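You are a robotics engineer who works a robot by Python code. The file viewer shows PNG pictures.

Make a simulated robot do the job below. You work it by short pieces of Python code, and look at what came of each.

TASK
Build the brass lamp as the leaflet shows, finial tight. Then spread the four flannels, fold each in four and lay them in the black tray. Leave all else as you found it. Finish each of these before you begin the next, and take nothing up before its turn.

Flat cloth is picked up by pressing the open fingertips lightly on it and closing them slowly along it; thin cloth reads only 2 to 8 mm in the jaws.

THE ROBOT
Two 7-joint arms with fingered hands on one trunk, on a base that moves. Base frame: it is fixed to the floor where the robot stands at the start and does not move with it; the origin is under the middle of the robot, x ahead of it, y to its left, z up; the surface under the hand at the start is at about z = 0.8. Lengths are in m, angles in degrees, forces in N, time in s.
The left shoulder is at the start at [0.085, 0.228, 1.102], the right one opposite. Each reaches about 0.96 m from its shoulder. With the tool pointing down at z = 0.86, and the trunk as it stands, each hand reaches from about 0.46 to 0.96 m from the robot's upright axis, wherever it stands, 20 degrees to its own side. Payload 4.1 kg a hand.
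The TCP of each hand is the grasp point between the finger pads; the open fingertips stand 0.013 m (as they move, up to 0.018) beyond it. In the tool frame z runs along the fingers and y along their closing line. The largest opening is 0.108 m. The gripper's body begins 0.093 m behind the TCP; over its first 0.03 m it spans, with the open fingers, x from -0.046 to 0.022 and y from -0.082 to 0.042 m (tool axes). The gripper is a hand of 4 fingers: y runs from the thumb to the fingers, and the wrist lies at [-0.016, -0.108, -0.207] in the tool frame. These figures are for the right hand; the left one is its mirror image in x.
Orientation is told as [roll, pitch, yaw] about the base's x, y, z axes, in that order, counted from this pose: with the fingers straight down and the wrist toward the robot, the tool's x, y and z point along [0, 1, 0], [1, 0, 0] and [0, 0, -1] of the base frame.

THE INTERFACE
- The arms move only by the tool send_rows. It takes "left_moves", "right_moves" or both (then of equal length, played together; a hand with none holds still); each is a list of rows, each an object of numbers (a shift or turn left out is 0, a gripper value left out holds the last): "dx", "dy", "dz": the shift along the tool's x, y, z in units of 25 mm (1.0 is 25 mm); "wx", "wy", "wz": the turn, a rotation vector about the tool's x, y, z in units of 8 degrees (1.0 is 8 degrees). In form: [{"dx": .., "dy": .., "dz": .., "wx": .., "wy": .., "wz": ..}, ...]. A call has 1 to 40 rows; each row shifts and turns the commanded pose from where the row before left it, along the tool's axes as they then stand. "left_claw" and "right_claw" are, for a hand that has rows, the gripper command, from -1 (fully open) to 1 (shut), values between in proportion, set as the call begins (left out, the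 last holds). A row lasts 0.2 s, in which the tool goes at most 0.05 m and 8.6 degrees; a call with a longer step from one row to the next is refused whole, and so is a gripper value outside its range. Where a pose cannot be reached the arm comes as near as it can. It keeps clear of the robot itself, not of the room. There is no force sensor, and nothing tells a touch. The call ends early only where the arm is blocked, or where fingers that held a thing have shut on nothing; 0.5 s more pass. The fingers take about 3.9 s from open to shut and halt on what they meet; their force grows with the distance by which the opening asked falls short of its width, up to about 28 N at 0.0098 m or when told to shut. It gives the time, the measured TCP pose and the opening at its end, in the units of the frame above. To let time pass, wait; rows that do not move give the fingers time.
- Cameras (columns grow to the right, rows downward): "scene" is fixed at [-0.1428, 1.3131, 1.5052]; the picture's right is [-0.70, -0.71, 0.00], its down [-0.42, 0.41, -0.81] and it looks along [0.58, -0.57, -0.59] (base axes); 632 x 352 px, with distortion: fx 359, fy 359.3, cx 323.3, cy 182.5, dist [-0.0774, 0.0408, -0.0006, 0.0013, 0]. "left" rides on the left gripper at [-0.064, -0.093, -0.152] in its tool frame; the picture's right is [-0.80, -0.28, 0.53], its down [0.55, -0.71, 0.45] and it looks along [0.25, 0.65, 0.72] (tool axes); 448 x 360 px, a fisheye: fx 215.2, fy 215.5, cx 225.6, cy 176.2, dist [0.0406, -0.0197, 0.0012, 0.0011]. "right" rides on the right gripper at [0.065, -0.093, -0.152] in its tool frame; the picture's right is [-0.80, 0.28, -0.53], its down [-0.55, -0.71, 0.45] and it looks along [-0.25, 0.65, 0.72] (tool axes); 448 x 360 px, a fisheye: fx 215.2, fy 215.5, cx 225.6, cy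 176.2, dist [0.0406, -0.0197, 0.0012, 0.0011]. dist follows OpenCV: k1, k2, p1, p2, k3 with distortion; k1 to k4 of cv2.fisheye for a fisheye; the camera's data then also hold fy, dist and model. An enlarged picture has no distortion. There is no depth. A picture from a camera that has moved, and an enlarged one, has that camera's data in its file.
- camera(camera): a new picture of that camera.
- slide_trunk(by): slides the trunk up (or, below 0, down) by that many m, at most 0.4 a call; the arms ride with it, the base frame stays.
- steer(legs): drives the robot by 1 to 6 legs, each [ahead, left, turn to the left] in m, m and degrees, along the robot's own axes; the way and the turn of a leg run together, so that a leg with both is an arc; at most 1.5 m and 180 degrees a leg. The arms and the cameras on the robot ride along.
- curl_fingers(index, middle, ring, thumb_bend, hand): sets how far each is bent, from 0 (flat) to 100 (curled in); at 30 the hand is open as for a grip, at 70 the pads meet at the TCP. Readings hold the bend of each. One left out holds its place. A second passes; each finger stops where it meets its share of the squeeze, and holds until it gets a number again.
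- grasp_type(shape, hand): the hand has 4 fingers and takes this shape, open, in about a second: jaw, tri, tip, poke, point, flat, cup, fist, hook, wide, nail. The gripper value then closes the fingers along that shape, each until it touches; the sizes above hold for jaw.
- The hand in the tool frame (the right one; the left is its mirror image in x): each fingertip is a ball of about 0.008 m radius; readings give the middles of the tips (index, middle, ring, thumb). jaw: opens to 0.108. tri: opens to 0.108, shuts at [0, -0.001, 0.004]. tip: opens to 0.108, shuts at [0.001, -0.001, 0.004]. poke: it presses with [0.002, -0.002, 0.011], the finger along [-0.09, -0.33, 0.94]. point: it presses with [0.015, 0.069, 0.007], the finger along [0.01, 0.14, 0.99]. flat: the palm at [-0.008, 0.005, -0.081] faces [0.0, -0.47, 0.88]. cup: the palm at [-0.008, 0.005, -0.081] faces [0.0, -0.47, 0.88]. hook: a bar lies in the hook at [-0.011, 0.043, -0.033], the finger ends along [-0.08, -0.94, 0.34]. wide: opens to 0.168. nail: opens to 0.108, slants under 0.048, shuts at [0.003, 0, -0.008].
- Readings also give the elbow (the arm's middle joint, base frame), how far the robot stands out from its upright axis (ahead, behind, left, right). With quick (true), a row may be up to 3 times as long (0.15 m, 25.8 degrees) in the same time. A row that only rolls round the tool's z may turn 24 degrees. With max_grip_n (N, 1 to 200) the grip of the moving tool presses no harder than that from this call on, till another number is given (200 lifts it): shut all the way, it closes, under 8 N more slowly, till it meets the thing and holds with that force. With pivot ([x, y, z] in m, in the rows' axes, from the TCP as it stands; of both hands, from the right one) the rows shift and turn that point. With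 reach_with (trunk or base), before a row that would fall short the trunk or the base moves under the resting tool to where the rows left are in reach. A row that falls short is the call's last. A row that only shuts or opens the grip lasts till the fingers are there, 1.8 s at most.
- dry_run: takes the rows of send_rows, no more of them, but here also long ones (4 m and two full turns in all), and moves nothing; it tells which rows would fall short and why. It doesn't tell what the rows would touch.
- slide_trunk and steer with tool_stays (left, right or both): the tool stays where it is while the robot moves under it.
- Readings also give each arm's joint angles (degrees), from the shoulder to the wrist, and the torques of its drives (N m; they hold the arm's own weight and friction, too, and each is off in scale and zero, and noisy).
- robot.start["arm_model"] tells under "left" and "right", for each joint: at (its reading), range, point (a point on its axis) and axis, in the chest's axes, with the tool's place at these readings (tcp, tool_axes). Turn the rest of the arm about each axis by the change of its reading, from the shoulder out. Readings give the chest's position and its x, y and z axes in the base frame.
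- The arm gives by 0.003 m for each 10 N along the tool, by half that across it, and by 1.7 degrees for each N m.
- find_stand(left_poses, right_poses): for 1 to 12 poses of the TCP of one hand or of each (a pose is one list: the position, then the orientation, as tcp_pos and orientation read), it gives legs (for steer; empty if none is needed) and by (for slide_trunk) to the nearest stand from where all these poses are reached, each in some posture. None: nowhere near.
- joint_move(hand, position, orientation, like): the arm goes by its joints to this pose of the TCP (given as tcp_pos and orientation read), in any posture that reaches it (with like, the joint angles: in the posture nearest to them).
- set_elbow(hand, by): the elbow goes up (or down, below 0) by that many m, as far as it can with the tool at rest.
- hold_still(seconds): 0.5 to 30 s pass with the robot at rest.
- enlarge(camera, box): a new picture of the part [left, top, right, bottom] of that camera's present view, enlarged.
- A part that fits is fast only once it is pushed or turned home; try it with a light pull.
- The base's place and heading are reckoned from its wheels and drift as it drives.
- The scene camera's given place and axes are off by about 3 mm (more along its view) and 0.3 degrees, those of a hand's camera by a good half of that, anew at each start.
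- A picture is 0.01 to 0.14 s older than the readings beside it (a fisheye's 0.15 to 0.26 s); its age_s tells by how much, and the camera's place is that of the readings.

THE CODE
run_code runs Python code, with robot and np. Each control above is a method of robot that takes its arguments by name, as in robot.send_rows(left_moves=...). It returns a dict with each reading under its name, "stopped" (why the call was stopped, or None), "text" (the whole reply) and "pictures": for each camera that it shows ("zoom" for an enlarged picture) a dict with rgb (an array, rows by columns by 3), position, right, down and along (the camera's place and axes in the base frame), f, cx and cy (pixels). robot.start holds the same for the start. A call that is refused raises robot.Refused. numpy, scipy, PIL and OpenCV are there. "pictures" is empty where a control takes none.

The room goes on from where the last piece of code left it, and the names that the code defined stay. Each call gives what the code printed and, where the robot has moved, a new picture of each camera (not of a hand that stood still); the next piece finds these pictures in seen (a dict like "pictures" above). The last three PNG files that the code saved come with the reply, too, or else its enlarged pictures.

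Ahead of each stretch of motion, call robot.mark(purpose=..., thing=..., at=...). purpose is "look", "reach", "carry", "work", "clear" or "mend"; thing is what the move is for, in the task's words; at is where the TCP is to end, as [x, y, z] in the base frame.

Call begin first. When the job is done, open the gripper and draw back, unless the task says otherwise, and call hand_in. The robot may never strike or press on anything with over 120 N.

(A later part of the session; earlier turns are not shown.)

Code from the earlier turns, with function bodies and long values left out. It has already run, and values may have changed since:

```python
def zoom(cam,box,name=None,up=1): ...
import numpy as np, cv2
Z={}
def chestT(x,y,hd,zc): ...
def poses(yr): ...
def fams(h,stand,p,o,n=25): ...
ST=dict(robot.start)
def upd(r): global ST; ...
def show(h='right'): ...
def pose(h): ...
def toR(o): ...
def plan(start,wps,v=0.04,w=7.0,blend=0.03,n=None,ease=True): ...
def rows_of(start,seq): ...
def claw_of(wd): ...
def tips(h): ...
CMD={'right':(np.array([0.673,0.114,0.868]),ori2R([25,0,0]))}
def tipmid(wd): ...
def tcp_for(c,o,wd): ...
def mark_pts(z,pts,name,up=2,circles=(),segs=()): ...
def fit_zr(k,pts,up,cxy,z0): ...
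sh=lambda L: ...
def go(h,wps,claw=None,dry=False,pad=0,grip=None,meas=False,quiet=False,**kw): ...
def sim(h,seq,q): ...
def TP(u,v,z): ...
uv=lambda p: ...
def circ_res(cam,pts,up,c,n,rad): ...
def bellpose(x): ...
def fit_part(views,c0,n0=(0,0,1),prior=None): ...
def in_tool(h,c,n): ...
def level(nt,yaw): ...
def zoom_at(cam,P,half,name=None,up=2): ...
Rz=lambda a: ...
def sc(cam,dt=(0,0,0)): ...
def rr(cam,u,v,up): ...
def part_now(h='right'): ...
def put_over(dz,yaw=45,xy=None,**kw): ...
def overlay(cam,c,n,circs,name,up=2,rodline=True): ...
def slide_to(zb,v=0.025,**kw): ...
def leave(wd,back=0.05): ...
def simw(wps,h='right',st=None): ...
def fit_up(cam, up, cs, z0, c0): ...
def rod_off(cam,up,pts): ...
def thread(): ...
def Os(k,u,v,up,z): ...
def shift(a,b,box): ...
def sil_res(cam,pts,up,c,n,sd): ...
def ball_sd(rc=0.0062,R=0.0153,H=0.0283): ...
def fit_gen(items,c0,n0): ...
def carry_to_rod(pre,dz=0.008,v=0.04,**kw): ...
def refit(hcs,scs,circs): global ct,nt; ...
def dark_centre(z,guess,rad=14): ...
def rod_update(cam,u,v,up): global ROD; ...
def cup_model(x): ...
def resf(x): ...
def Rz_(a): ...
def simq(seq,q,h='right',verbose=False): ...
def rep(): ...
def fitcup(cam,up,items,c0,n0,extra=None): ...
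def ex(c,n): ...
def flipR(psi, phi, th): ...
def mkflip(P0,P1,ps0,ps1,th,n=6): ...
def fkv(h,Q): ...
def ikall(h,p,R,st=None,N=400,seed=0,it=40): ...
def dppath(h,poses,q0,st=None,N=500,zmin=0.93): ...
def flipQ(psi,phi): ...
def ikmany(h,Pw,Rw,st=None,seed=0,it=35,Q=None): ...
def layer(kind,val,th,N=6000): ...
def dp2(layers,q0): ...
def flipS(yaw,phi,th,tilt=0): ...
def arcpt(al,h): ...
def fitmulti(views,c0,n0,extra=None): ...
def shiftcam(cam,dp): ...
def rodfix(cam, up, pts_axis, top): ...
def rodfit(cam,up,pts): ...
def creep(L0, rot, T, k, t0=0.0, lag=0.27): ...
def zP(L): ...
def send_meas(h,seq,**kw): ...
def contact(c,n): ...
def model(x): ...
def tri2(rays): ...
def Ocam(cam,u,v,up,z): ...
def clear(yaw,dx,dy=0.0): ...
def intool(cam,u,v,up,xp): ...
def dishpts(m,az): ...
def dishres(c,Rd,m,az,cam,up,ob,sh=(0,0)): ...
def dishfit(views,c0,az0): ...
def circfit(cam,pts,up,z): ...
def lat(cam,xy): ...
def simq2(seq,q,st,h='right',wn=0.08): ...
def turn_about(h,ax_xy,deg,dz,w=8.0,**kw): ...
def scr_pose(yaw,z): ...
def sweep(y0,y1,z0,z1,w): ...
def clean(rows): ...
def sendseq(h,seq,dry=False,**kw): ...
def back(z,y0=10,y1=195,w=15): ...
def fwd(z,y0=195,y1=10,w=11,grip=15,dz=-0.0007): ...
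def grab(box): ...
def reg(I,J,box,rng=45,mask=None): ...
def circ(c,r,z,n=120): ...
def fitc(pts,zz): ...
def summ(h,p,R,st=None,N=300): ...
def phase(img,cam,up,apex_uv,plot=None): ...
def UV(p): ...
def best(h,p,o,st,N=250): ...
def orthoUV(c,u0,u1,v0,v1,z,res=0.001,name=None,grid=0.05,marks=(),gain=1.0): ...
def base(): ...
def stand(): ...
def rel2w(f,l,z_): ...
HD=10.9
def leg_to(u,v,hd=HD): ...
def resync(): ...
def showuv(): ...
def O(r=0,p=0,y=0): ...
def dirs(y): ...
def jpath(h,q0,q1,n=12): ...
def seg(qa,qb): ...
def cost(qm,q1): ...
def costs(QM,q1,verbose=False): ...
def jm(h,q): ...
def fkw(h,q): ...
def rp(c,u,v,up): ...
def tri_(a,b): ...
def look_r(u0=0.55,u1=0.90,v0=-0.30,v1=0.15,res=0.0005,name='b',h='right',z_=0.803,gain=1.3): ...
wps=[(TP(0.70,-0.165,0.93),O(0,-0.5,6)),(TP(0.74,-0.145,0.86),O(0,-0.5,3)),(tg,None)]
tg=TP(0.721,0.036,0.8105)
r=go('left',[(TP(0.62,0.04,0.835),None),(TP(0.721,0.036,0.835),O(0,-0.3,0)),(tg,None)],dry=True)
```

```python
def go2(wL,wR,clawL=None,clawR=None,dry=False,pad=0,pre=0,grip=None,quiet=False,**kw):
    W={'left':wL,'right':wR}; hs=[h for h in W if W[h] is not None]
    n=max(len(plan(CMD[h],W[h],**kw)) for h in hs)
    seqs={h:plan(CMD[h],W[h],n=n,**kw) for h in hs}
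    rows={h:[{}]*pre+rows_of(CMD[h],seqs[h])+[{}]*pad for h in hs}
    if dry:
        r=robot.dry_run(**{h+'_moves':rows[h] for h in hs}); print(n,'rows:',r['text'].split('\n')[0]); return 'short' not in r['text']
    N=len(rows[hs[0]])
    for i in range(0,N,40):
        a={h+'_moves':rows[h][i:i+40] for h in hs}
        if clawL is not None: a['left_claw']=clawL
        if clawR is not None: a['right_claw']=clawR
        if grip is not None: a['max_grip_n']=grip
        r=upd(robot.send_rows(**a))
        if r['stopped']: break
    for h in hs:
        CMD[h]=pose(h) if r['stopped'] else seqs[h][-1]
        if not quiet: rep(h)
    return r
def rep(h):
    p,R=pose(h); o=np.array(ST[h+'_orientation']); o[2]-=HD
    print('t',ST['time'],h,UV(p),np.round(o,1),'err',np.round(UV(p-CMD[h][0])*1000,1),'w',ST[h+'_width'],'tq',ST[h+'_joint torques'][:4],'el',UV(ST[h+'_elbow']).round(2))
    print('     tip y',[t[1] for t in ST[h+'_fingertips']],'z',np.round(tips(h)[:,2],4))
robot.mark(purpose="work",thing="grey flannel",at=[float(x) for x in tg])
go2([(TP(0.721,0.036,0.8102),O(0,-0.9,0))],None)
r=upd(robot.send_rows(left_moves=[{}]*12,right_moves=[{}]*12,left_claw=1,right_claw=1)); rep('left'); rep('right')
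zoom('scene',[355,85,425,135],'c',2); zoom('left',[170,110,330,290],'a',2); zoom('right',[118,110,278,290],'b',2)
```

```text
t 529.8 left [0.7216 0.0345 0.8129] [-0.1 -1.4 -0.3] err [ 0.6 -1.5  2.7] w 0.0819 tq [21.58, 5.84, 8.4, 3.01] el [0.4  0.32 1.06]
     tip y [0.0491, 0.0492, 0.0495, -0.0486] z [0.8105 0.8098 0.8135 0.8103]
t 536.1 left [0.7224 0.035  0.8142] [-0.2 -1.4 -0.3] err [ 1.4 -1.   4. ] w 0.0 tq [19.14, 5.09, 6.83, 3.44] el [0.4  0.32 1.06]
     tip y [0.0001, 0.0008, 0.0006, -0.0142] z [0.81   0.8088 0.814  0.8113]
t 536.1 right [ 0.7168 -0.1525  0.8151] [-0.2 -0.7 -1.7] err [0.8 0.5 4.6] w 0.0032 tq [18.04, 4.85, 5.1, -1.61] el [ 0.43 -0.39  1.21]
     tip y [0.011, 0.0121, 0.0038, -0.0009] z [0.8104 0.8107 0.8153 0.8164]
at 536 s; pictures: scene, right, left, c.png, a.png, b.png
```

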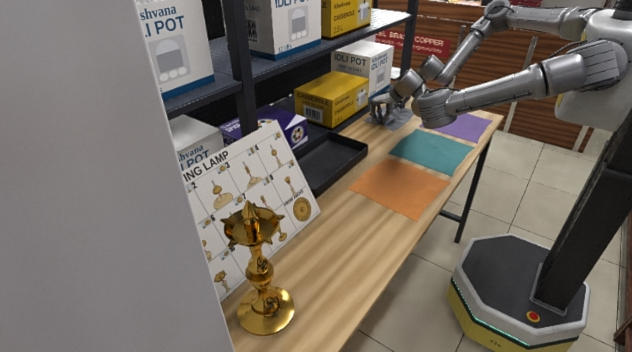

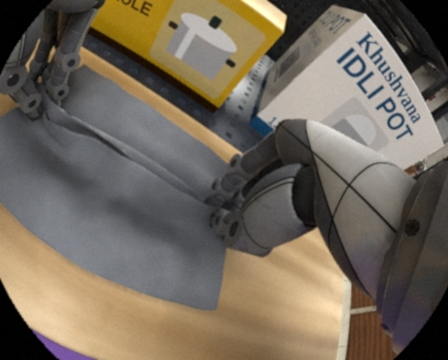

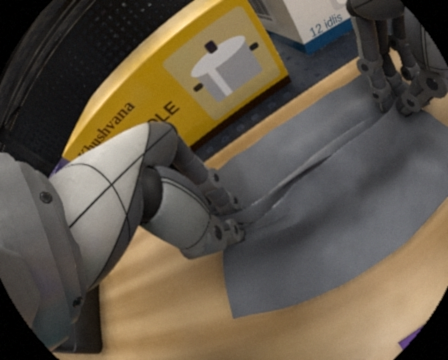

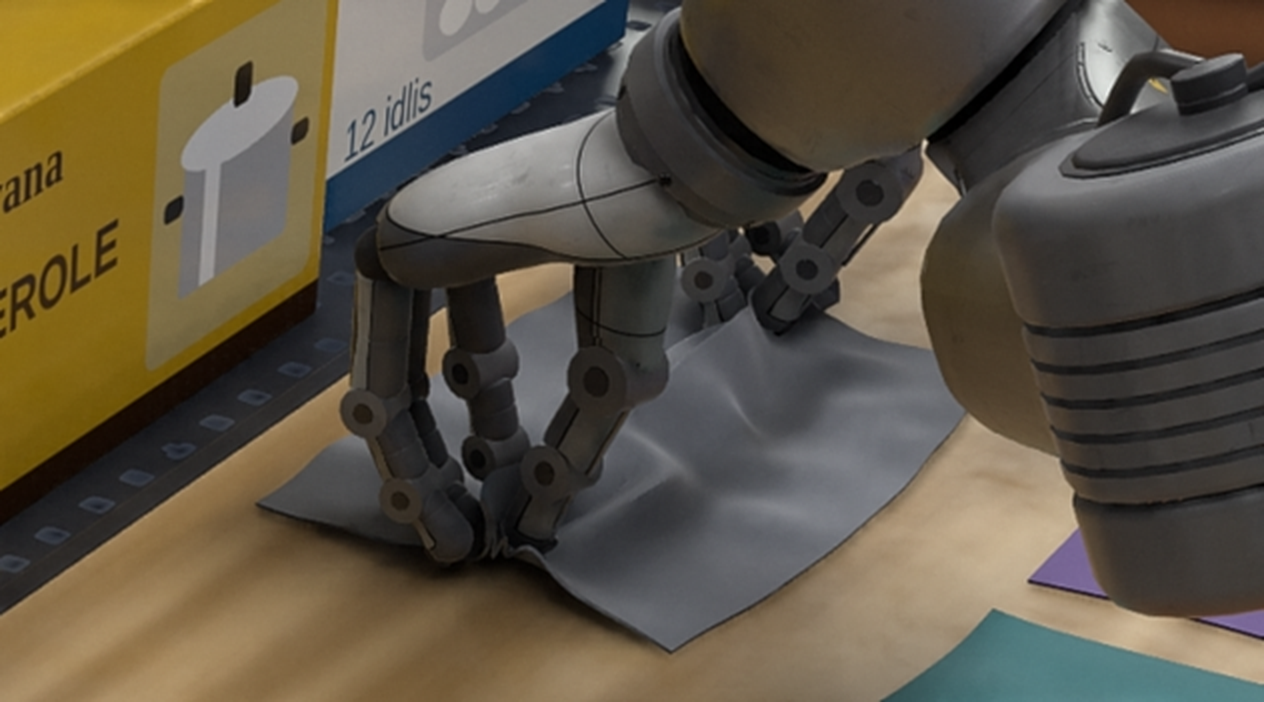

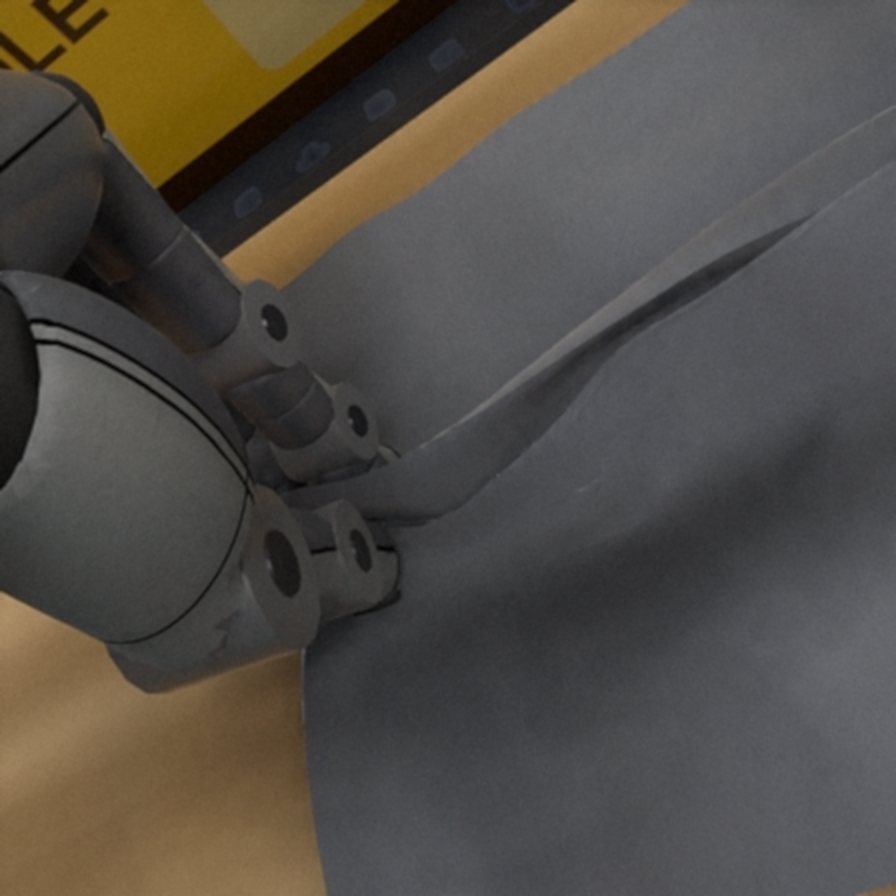

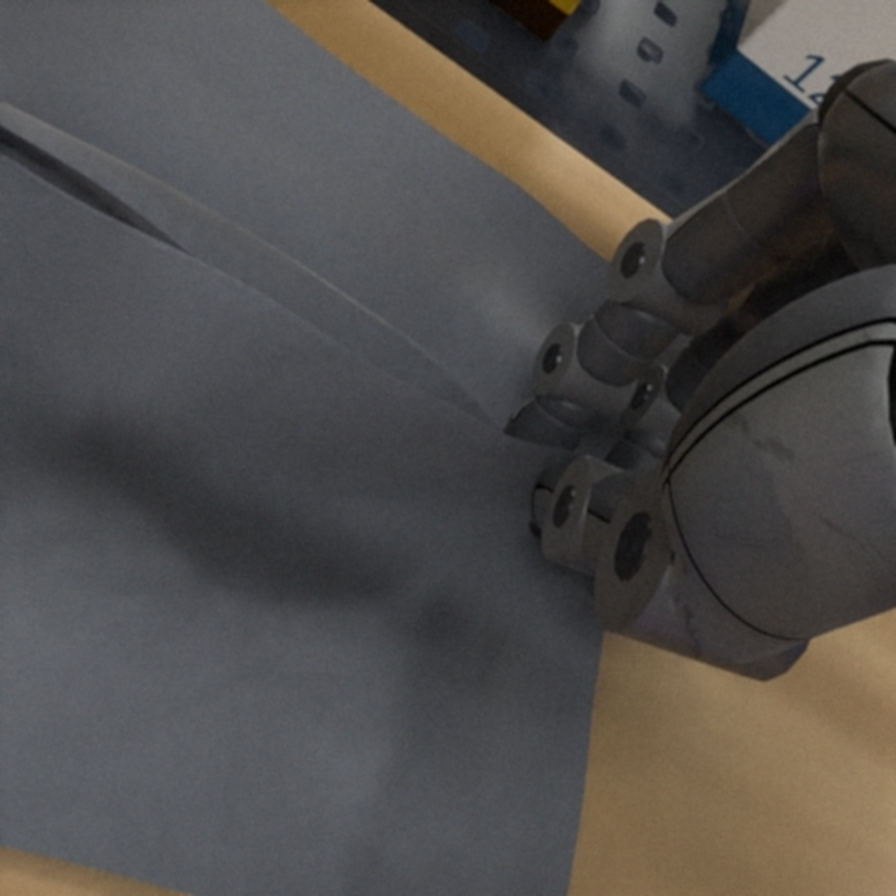

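```python
robot.mark(purpose="work",thing="grey flannel",at=[float(x) for x in TP(0.721,0.036,0.86)])
go2([(TP(0.721,0.038,0.855),None)],[(TP(0.718,-0.154,0.855),None)],v=0.008)
zoom('scene',[355,80,425,135],'c',2); zoom('left',[170,110,330,290],'a',2); zoom('right',[118,110,278,290],'b',2)
```

```text
t 538.8 left [0.7212 0.0371 0.8558] [-0.1 -1.3 -0.3] err [ 0.2 -0.9  0.8] w 0.0 tq [23.71, 6.79, 9.97, 2.74] el [0.41 0.33 1.09]
     tip y [0.0001, 0.0015, 0.0006, -0.0142] z [0.8516 0.8507 0.8557 0.8529]
t 538.8 right [ 0.7184 -0.1535  0.8546] [-0.1 -0.4 -2.1] err [ 0.4  0.5 -0.4] w 0.0013 tq [23.8, 6.04, 8.57, -3.35] el [ 0.43 -0.4   1.25]
     tip y [0.0104, 0.0106, 0.0035, 0.0003] z [0.8494 0.8496 0.8549 0.856 ]
at 541 s; pictures: scene, right, left, c.png, a.png, b.png
```

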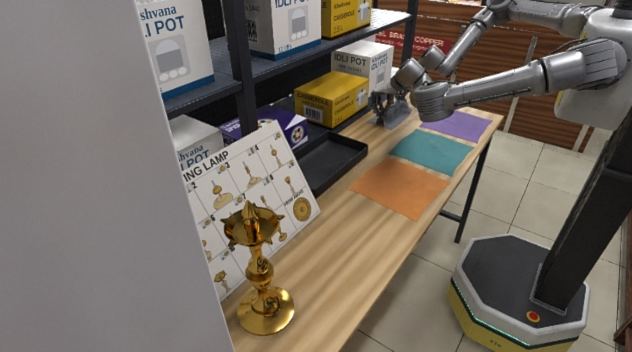

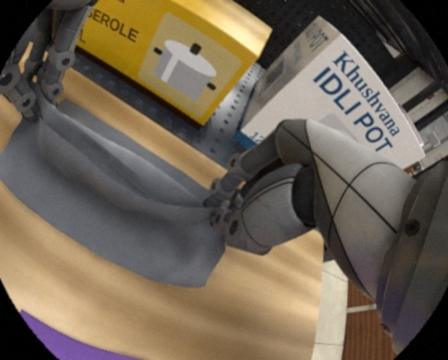

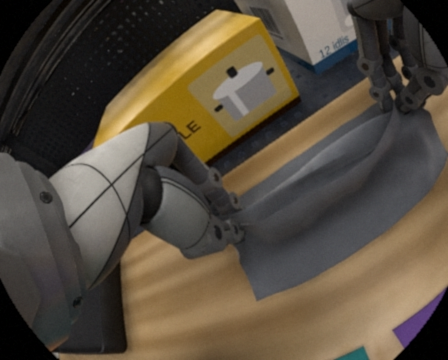

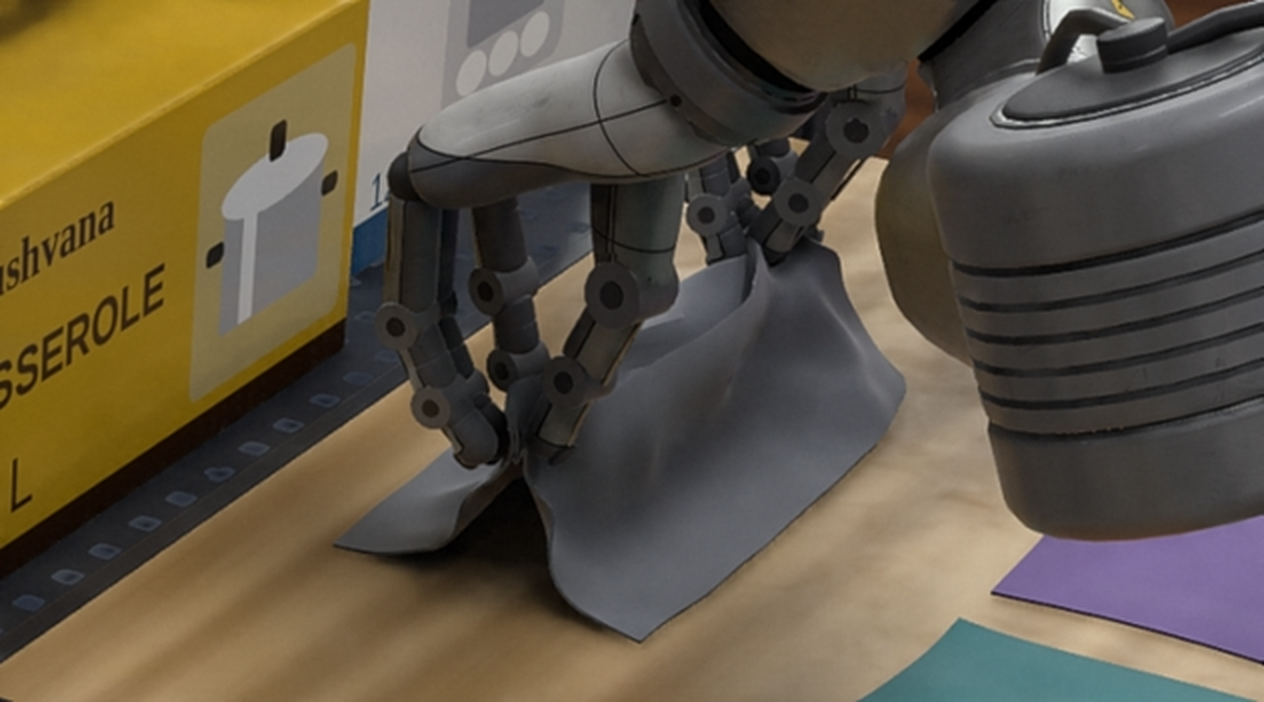

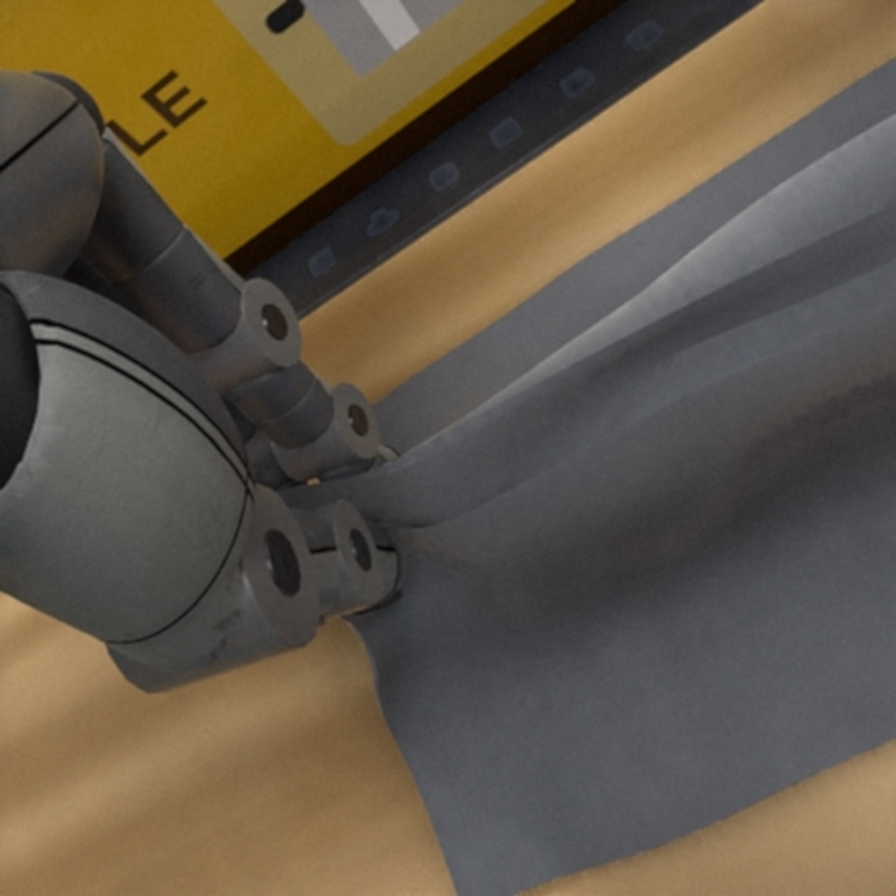

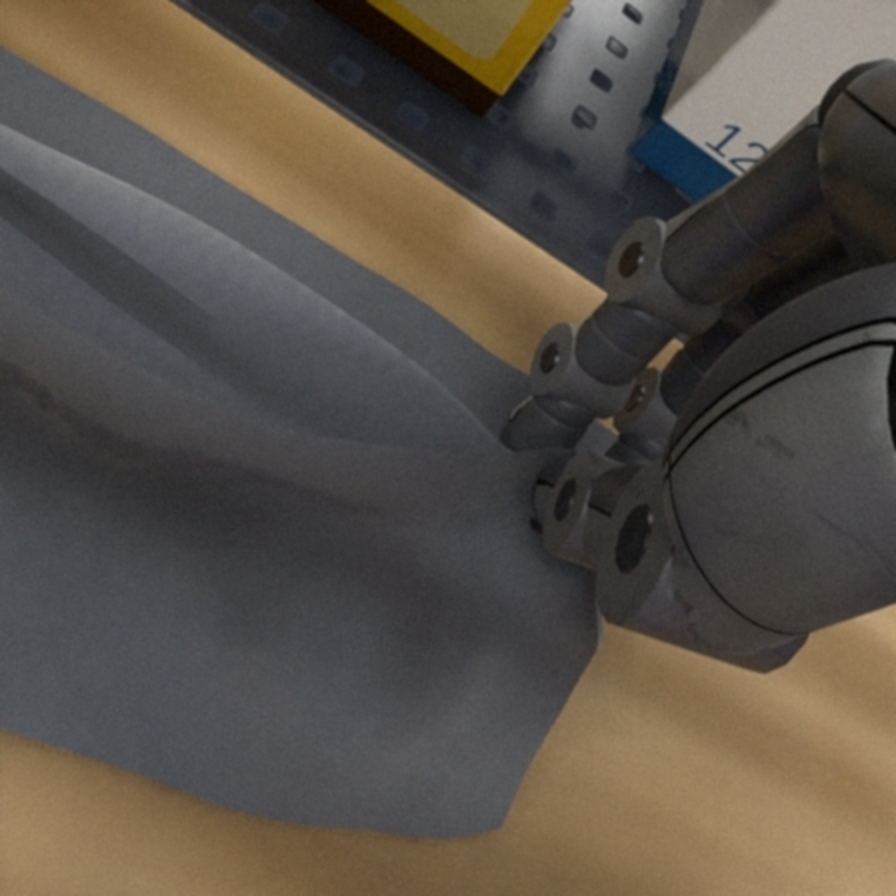

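```python
robot.mark(purpose="work",thing="grey flannel",at=[float(x) for x in TP(0.74,0.042,0.925)])
go2([(TP(0.74,0.042,0.925),None)],[(TP(0.737,-0.157,0.925),None)],v=0.014)
zoom('scene',[350,70,430,135],'c',2); zoom('left',[200,90,448,330],'a',2)
```

```text
t 544.3 left [0.7395 0.0406 0.9256] [-0.1 -1.3 -0.3] err [-0.5 -1.4  0.6] w 0.0 tq [24.17, 9.16, 10.08, 1.46] el [0.42 0.34 1.13]
     tip y [0.0001, 0.0015, 0.0006, -0.0142] z [0.9214 0.9205 0.9255 0.9227]
t 544.3 right [ 0.737  -0.1559  0.9247] [ 0.  -0.4 -2.1] err [ 0.   1.1 -0.3] w 0.0013 tq [23.24, 6.82, 7.82, -4.9] el [ 0.42 -0.4   1.3 ]
     tip y [0.0104, 0.0106, 0.0035, 0.0003] z [0.9196 0.9197 0.9249 0.9261]
at 545 s; pictures: scene, right, left, c.png, a.png
```

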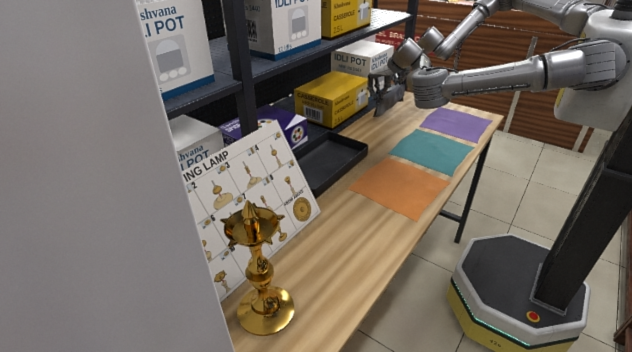

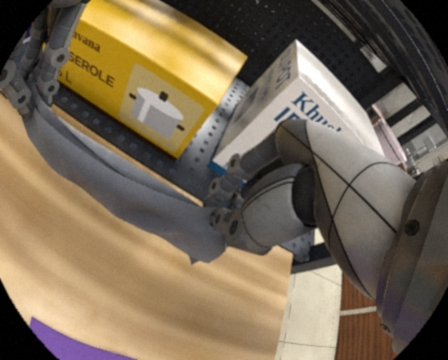

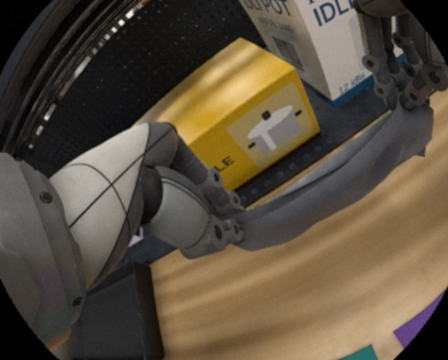

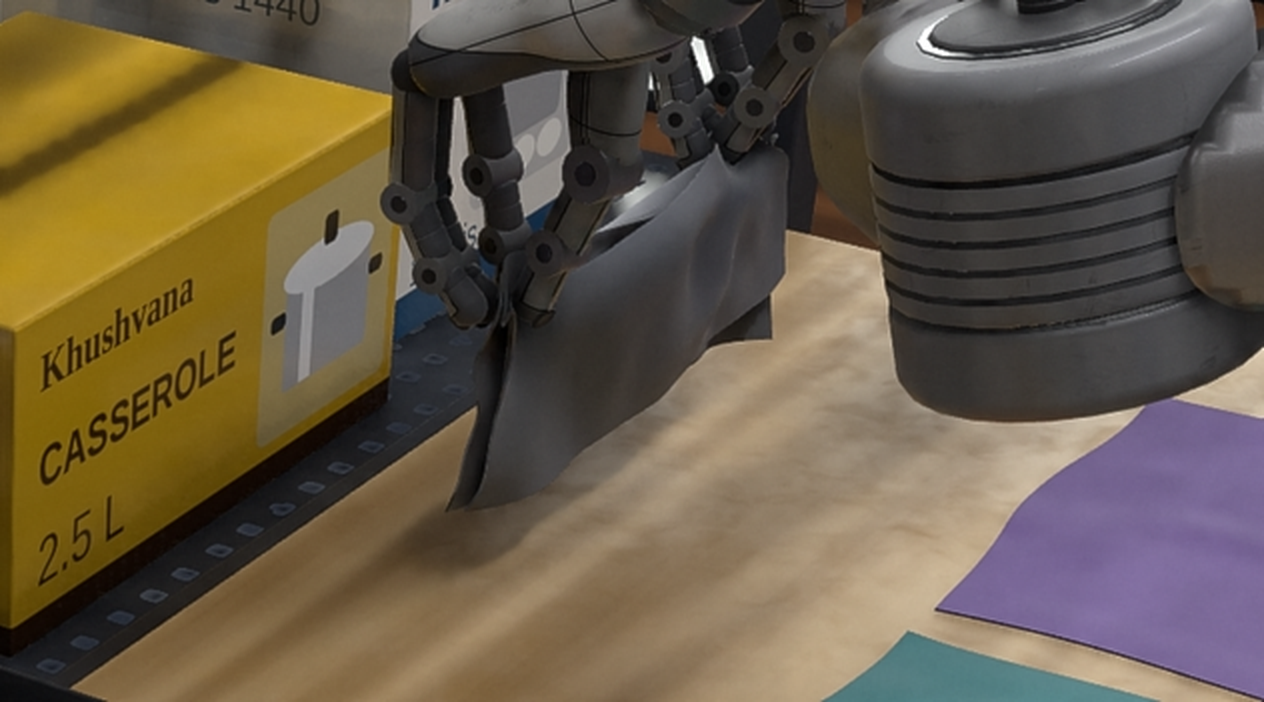

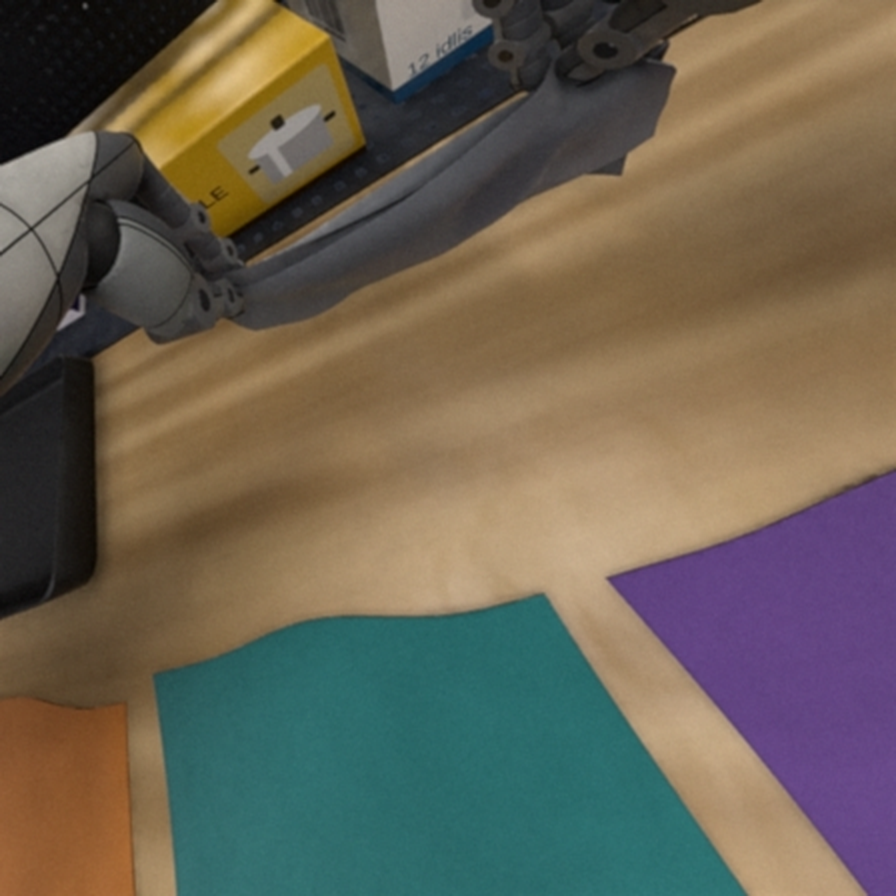

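```python
def both(path,vl,vr,yl=0,yr=0):
    return [(TP(u,vl,z_),O(0,p,yl)) for u,z_,p in path],[(TP(u,vr,z_),O(0,p,yr)) for u,z_,p in path]
wl,wr=both([(0.755,0.915,-3),(0.742,0.888,-8),(0.68,0.832,-26),(0.655,0.827,-30)],0.041,-0.156)
robot.mark(purpose="work",thing="grey flannel",at=[float(x) for x in wl[-1][0]])
if go2(wl,wr,dry=True,v=0.014,blend=0.012): go2(wl,wr,v=0.014,blend=0.012)
zoom('scene',[360,85,440,140],'c',2); look_r(name='a',h='left',v1=0.12); look_r(name='b',h='right',v1=0.12)
```

```text
13 rows: every row is in reach
t 548.6 left [0.6547 0.0395 0.8269] [  0. -30.   0.] err [-0.3 -1.5 -0.1] w 0.0 tq [18.94, 5.87, 8.28, 4.83] el [0.34 0.37 1.  ]
     tip y [0.0001, 0.0014, 0.0006, -0.0129] z [0.8233 0.8231 0.8271 0.8174]
t 548.6 right [ 0.655  -0.1555  0.8261] [ -0.2 -29.8   0.2] err [ 0.   0.5 -0.9] w 0.0012 tq [19.88, 6.32, 7.86, -0.17] el [ 0.39 -0.44  1.14]
     tip y [0.0104, 0.0106, 0.0035, 0.0003] z [0.8267 0.827  0.8281 0.8275]
at 549 s; pictures: scene, right, left, c.png, a.png, b.png
```

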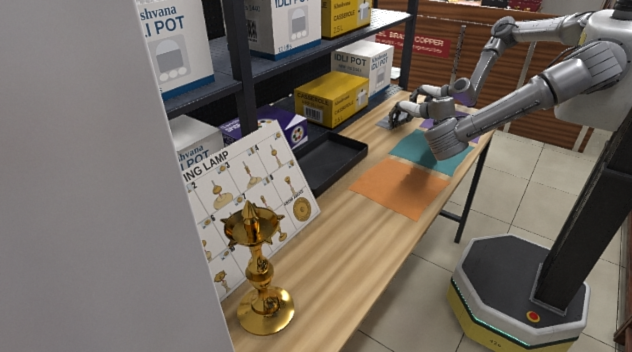

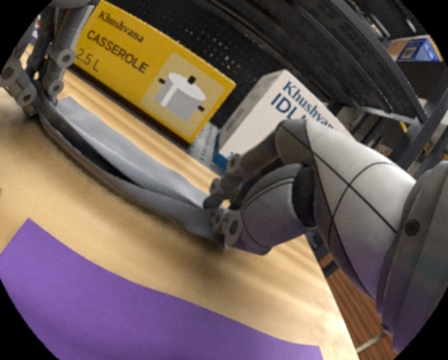

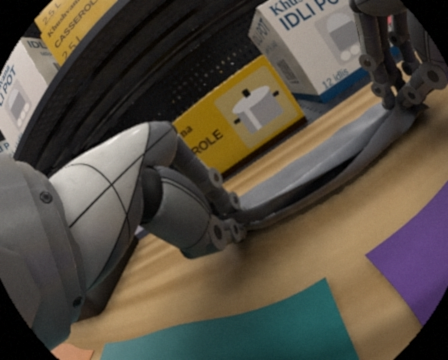

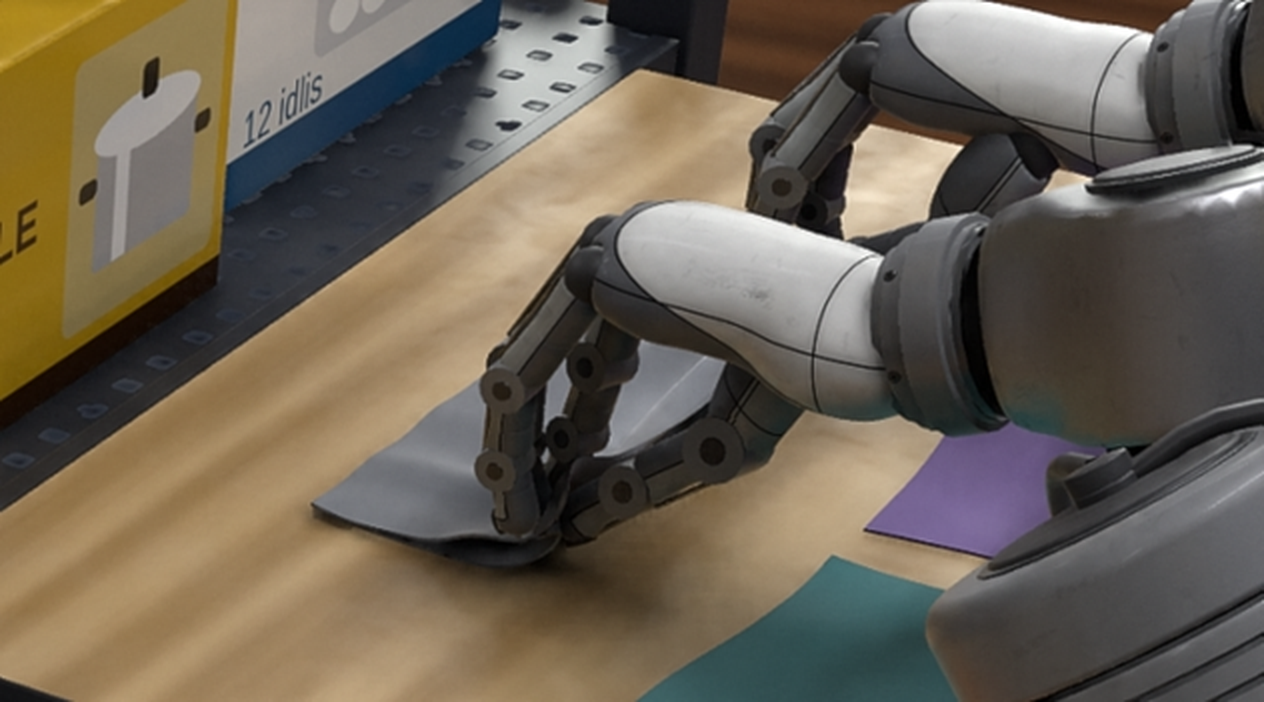

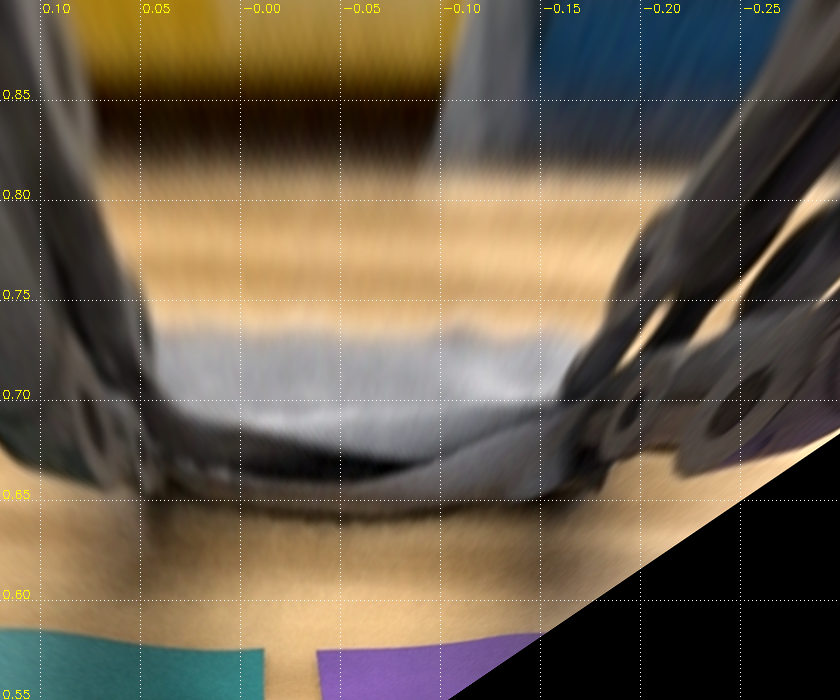

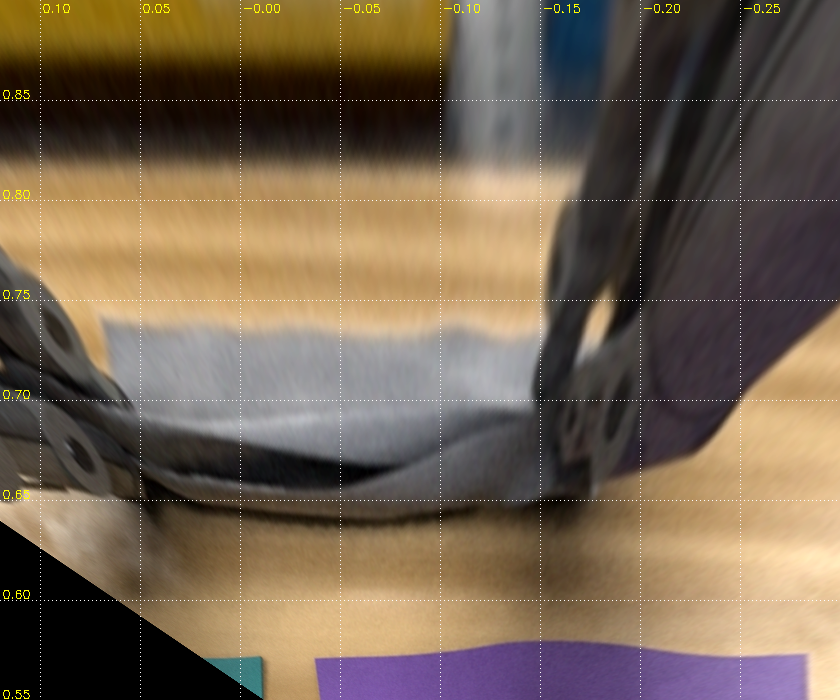

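```python
wl,wr=both([(0.653,0.831,-30),(0.635,0.835,-28),(0.61,0.855,-20),(0.60,0.93,-5)],0.041,-0.156)
robot.mark(purpose="clear",thing="grey flannel",at=[float(x) for x in wl[-1][0]])
go2(wl[:1],wr[:1],clawL=claw_of(0.036),clawR=claw_of(0.036),v=0.002,pad=2)
zoom('scene',[360,85,440,140],'b',2)
go2(wl[1:],wr[1:],v=0.016,blend=0.012)
zoom('scene',[360,85,440,140],'c',2); look_r(name='a',h='left',v1=0.12)
```

```text
t 550.5 left [0.653  0.0402 0.8311] [  0.  -30.   -0.1] err [-0.  -0.8  0.1] w 0.038 tq [17.97, 5.14, 8.88, 4.71] el [0.34 0.37 1.  ]
     tip y [0.0263, 0.0258, 0.0255, -0.0273] z [0.8412 0.8404 0.8438 0.8148]
t 550.5 right [ 0.6534 -0.155   0.8306] [ -0.2 -29.8   0.2] err [ 0.4  1.  -0.4] w 0.0367 tq [19.7, 6.46, 8.08, 0.21] el [ 0.39 -0.44  1.14]
     tip y [0.026, 0.0256, 0.0261, -0.0263] z [0.84   0.8394 0.8437 0.8149]
t 552.7 left [0.5993 0.0401 0.9303] [ 0.1 -5.4 -0.2] err [-0.7 -0.9  0.3] w 0.038 tq [20.44, 7.22, 10.05, 3.77] el [0.38 0.38 1.07]
     tip y [0.0263, 0.0258, 0.0255, -0.0273] z [0.9293 0.9286 0.9326 0.9246]
t 552.7 right [ 0.5999 -0.1552  0.9292] [ 0.  -5.2  0.2] err [-0.1  0.8 -0.8] w 0.0367 tq [19.93, 4.69, 9.1, -0.72] el [ 0.39 -0.47  1.27]
     tip y [0.026, 0.0256, 0.0261, -0.0263] z [0.9276 0.9269 0.9316 0.9238]
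at 553 s; pictures: scene, right, left, b.png, c.png, a.png
```

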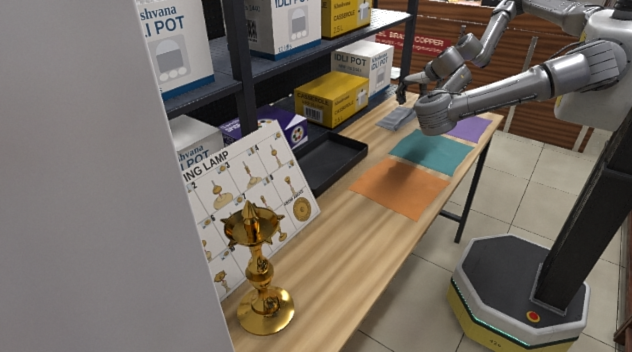

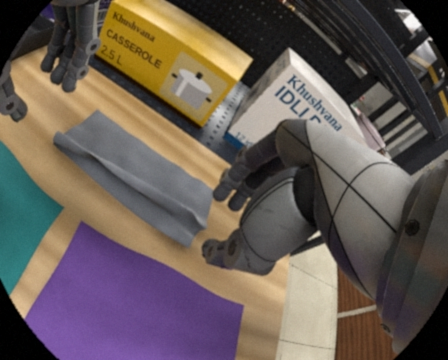

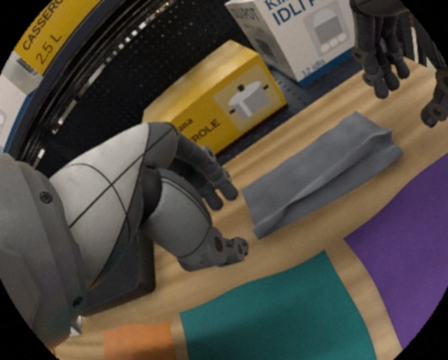

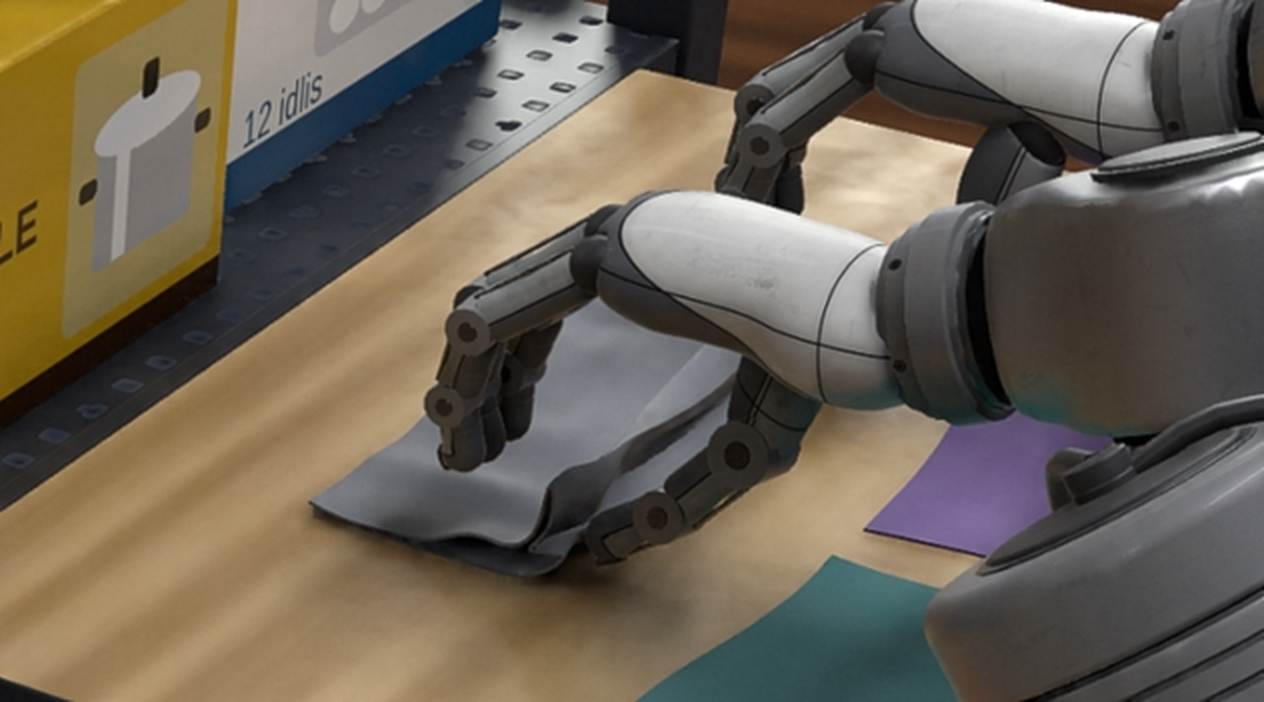

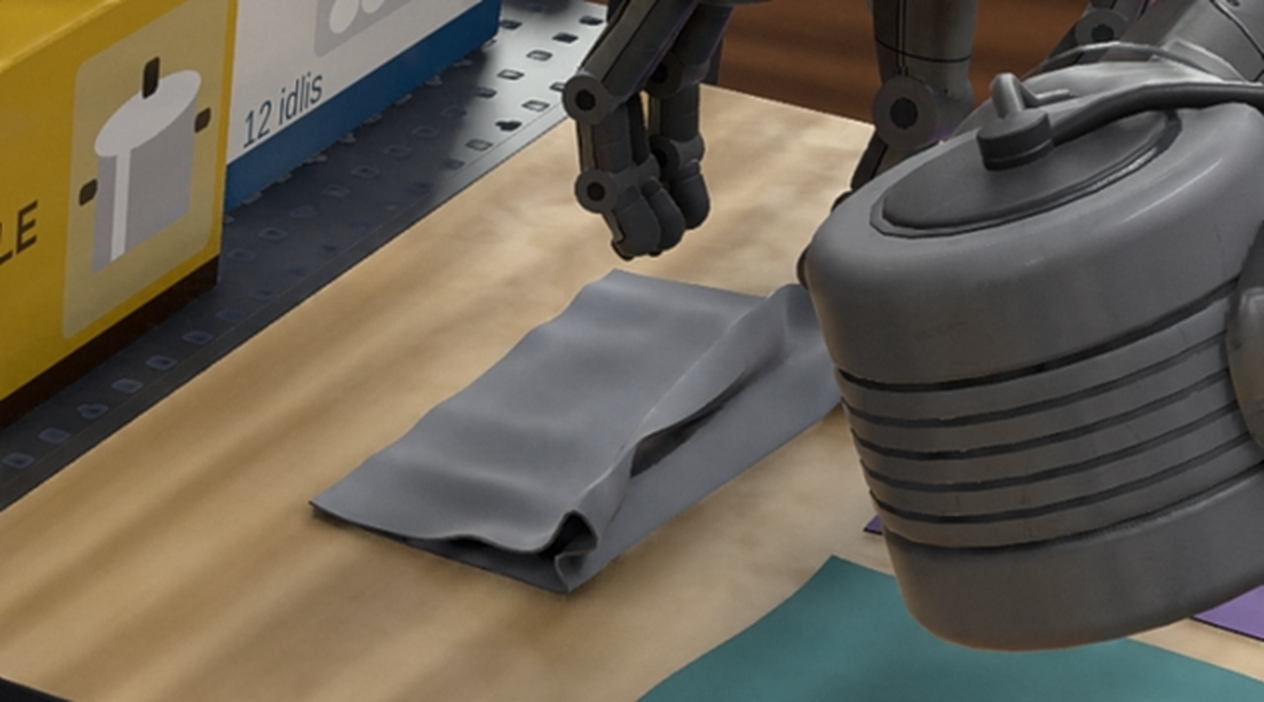

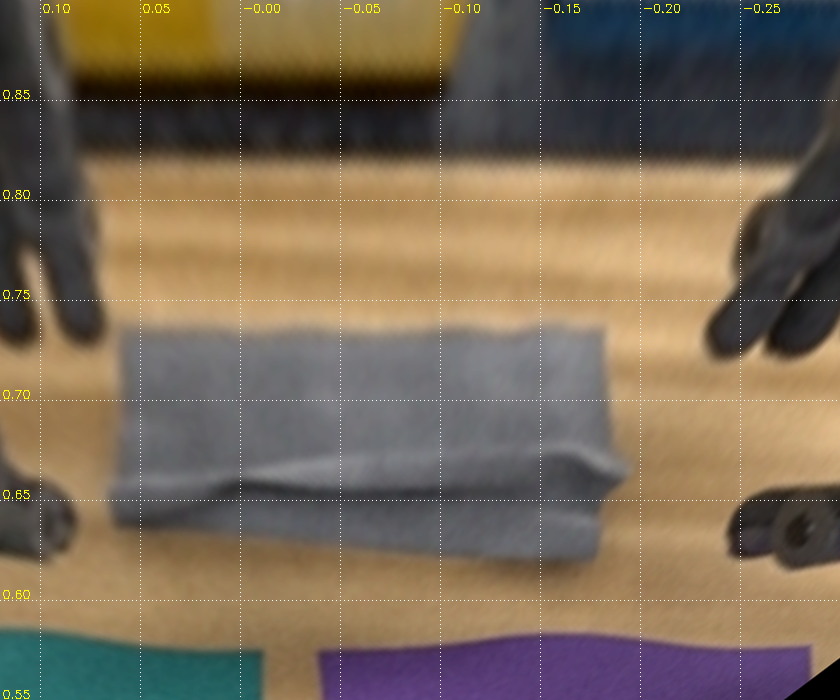

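```python
zoom('right',[135,160,235,260],'b',2); zoom('left',[228,150,338,250],'a',2)
orthoUV(Z['fullR3'],0.28,0.62,-0.32,0.28,0.802,0.0005,'c',0.05)
```

```text
at 553 s; pictures: b.png, a.png, c.png
```

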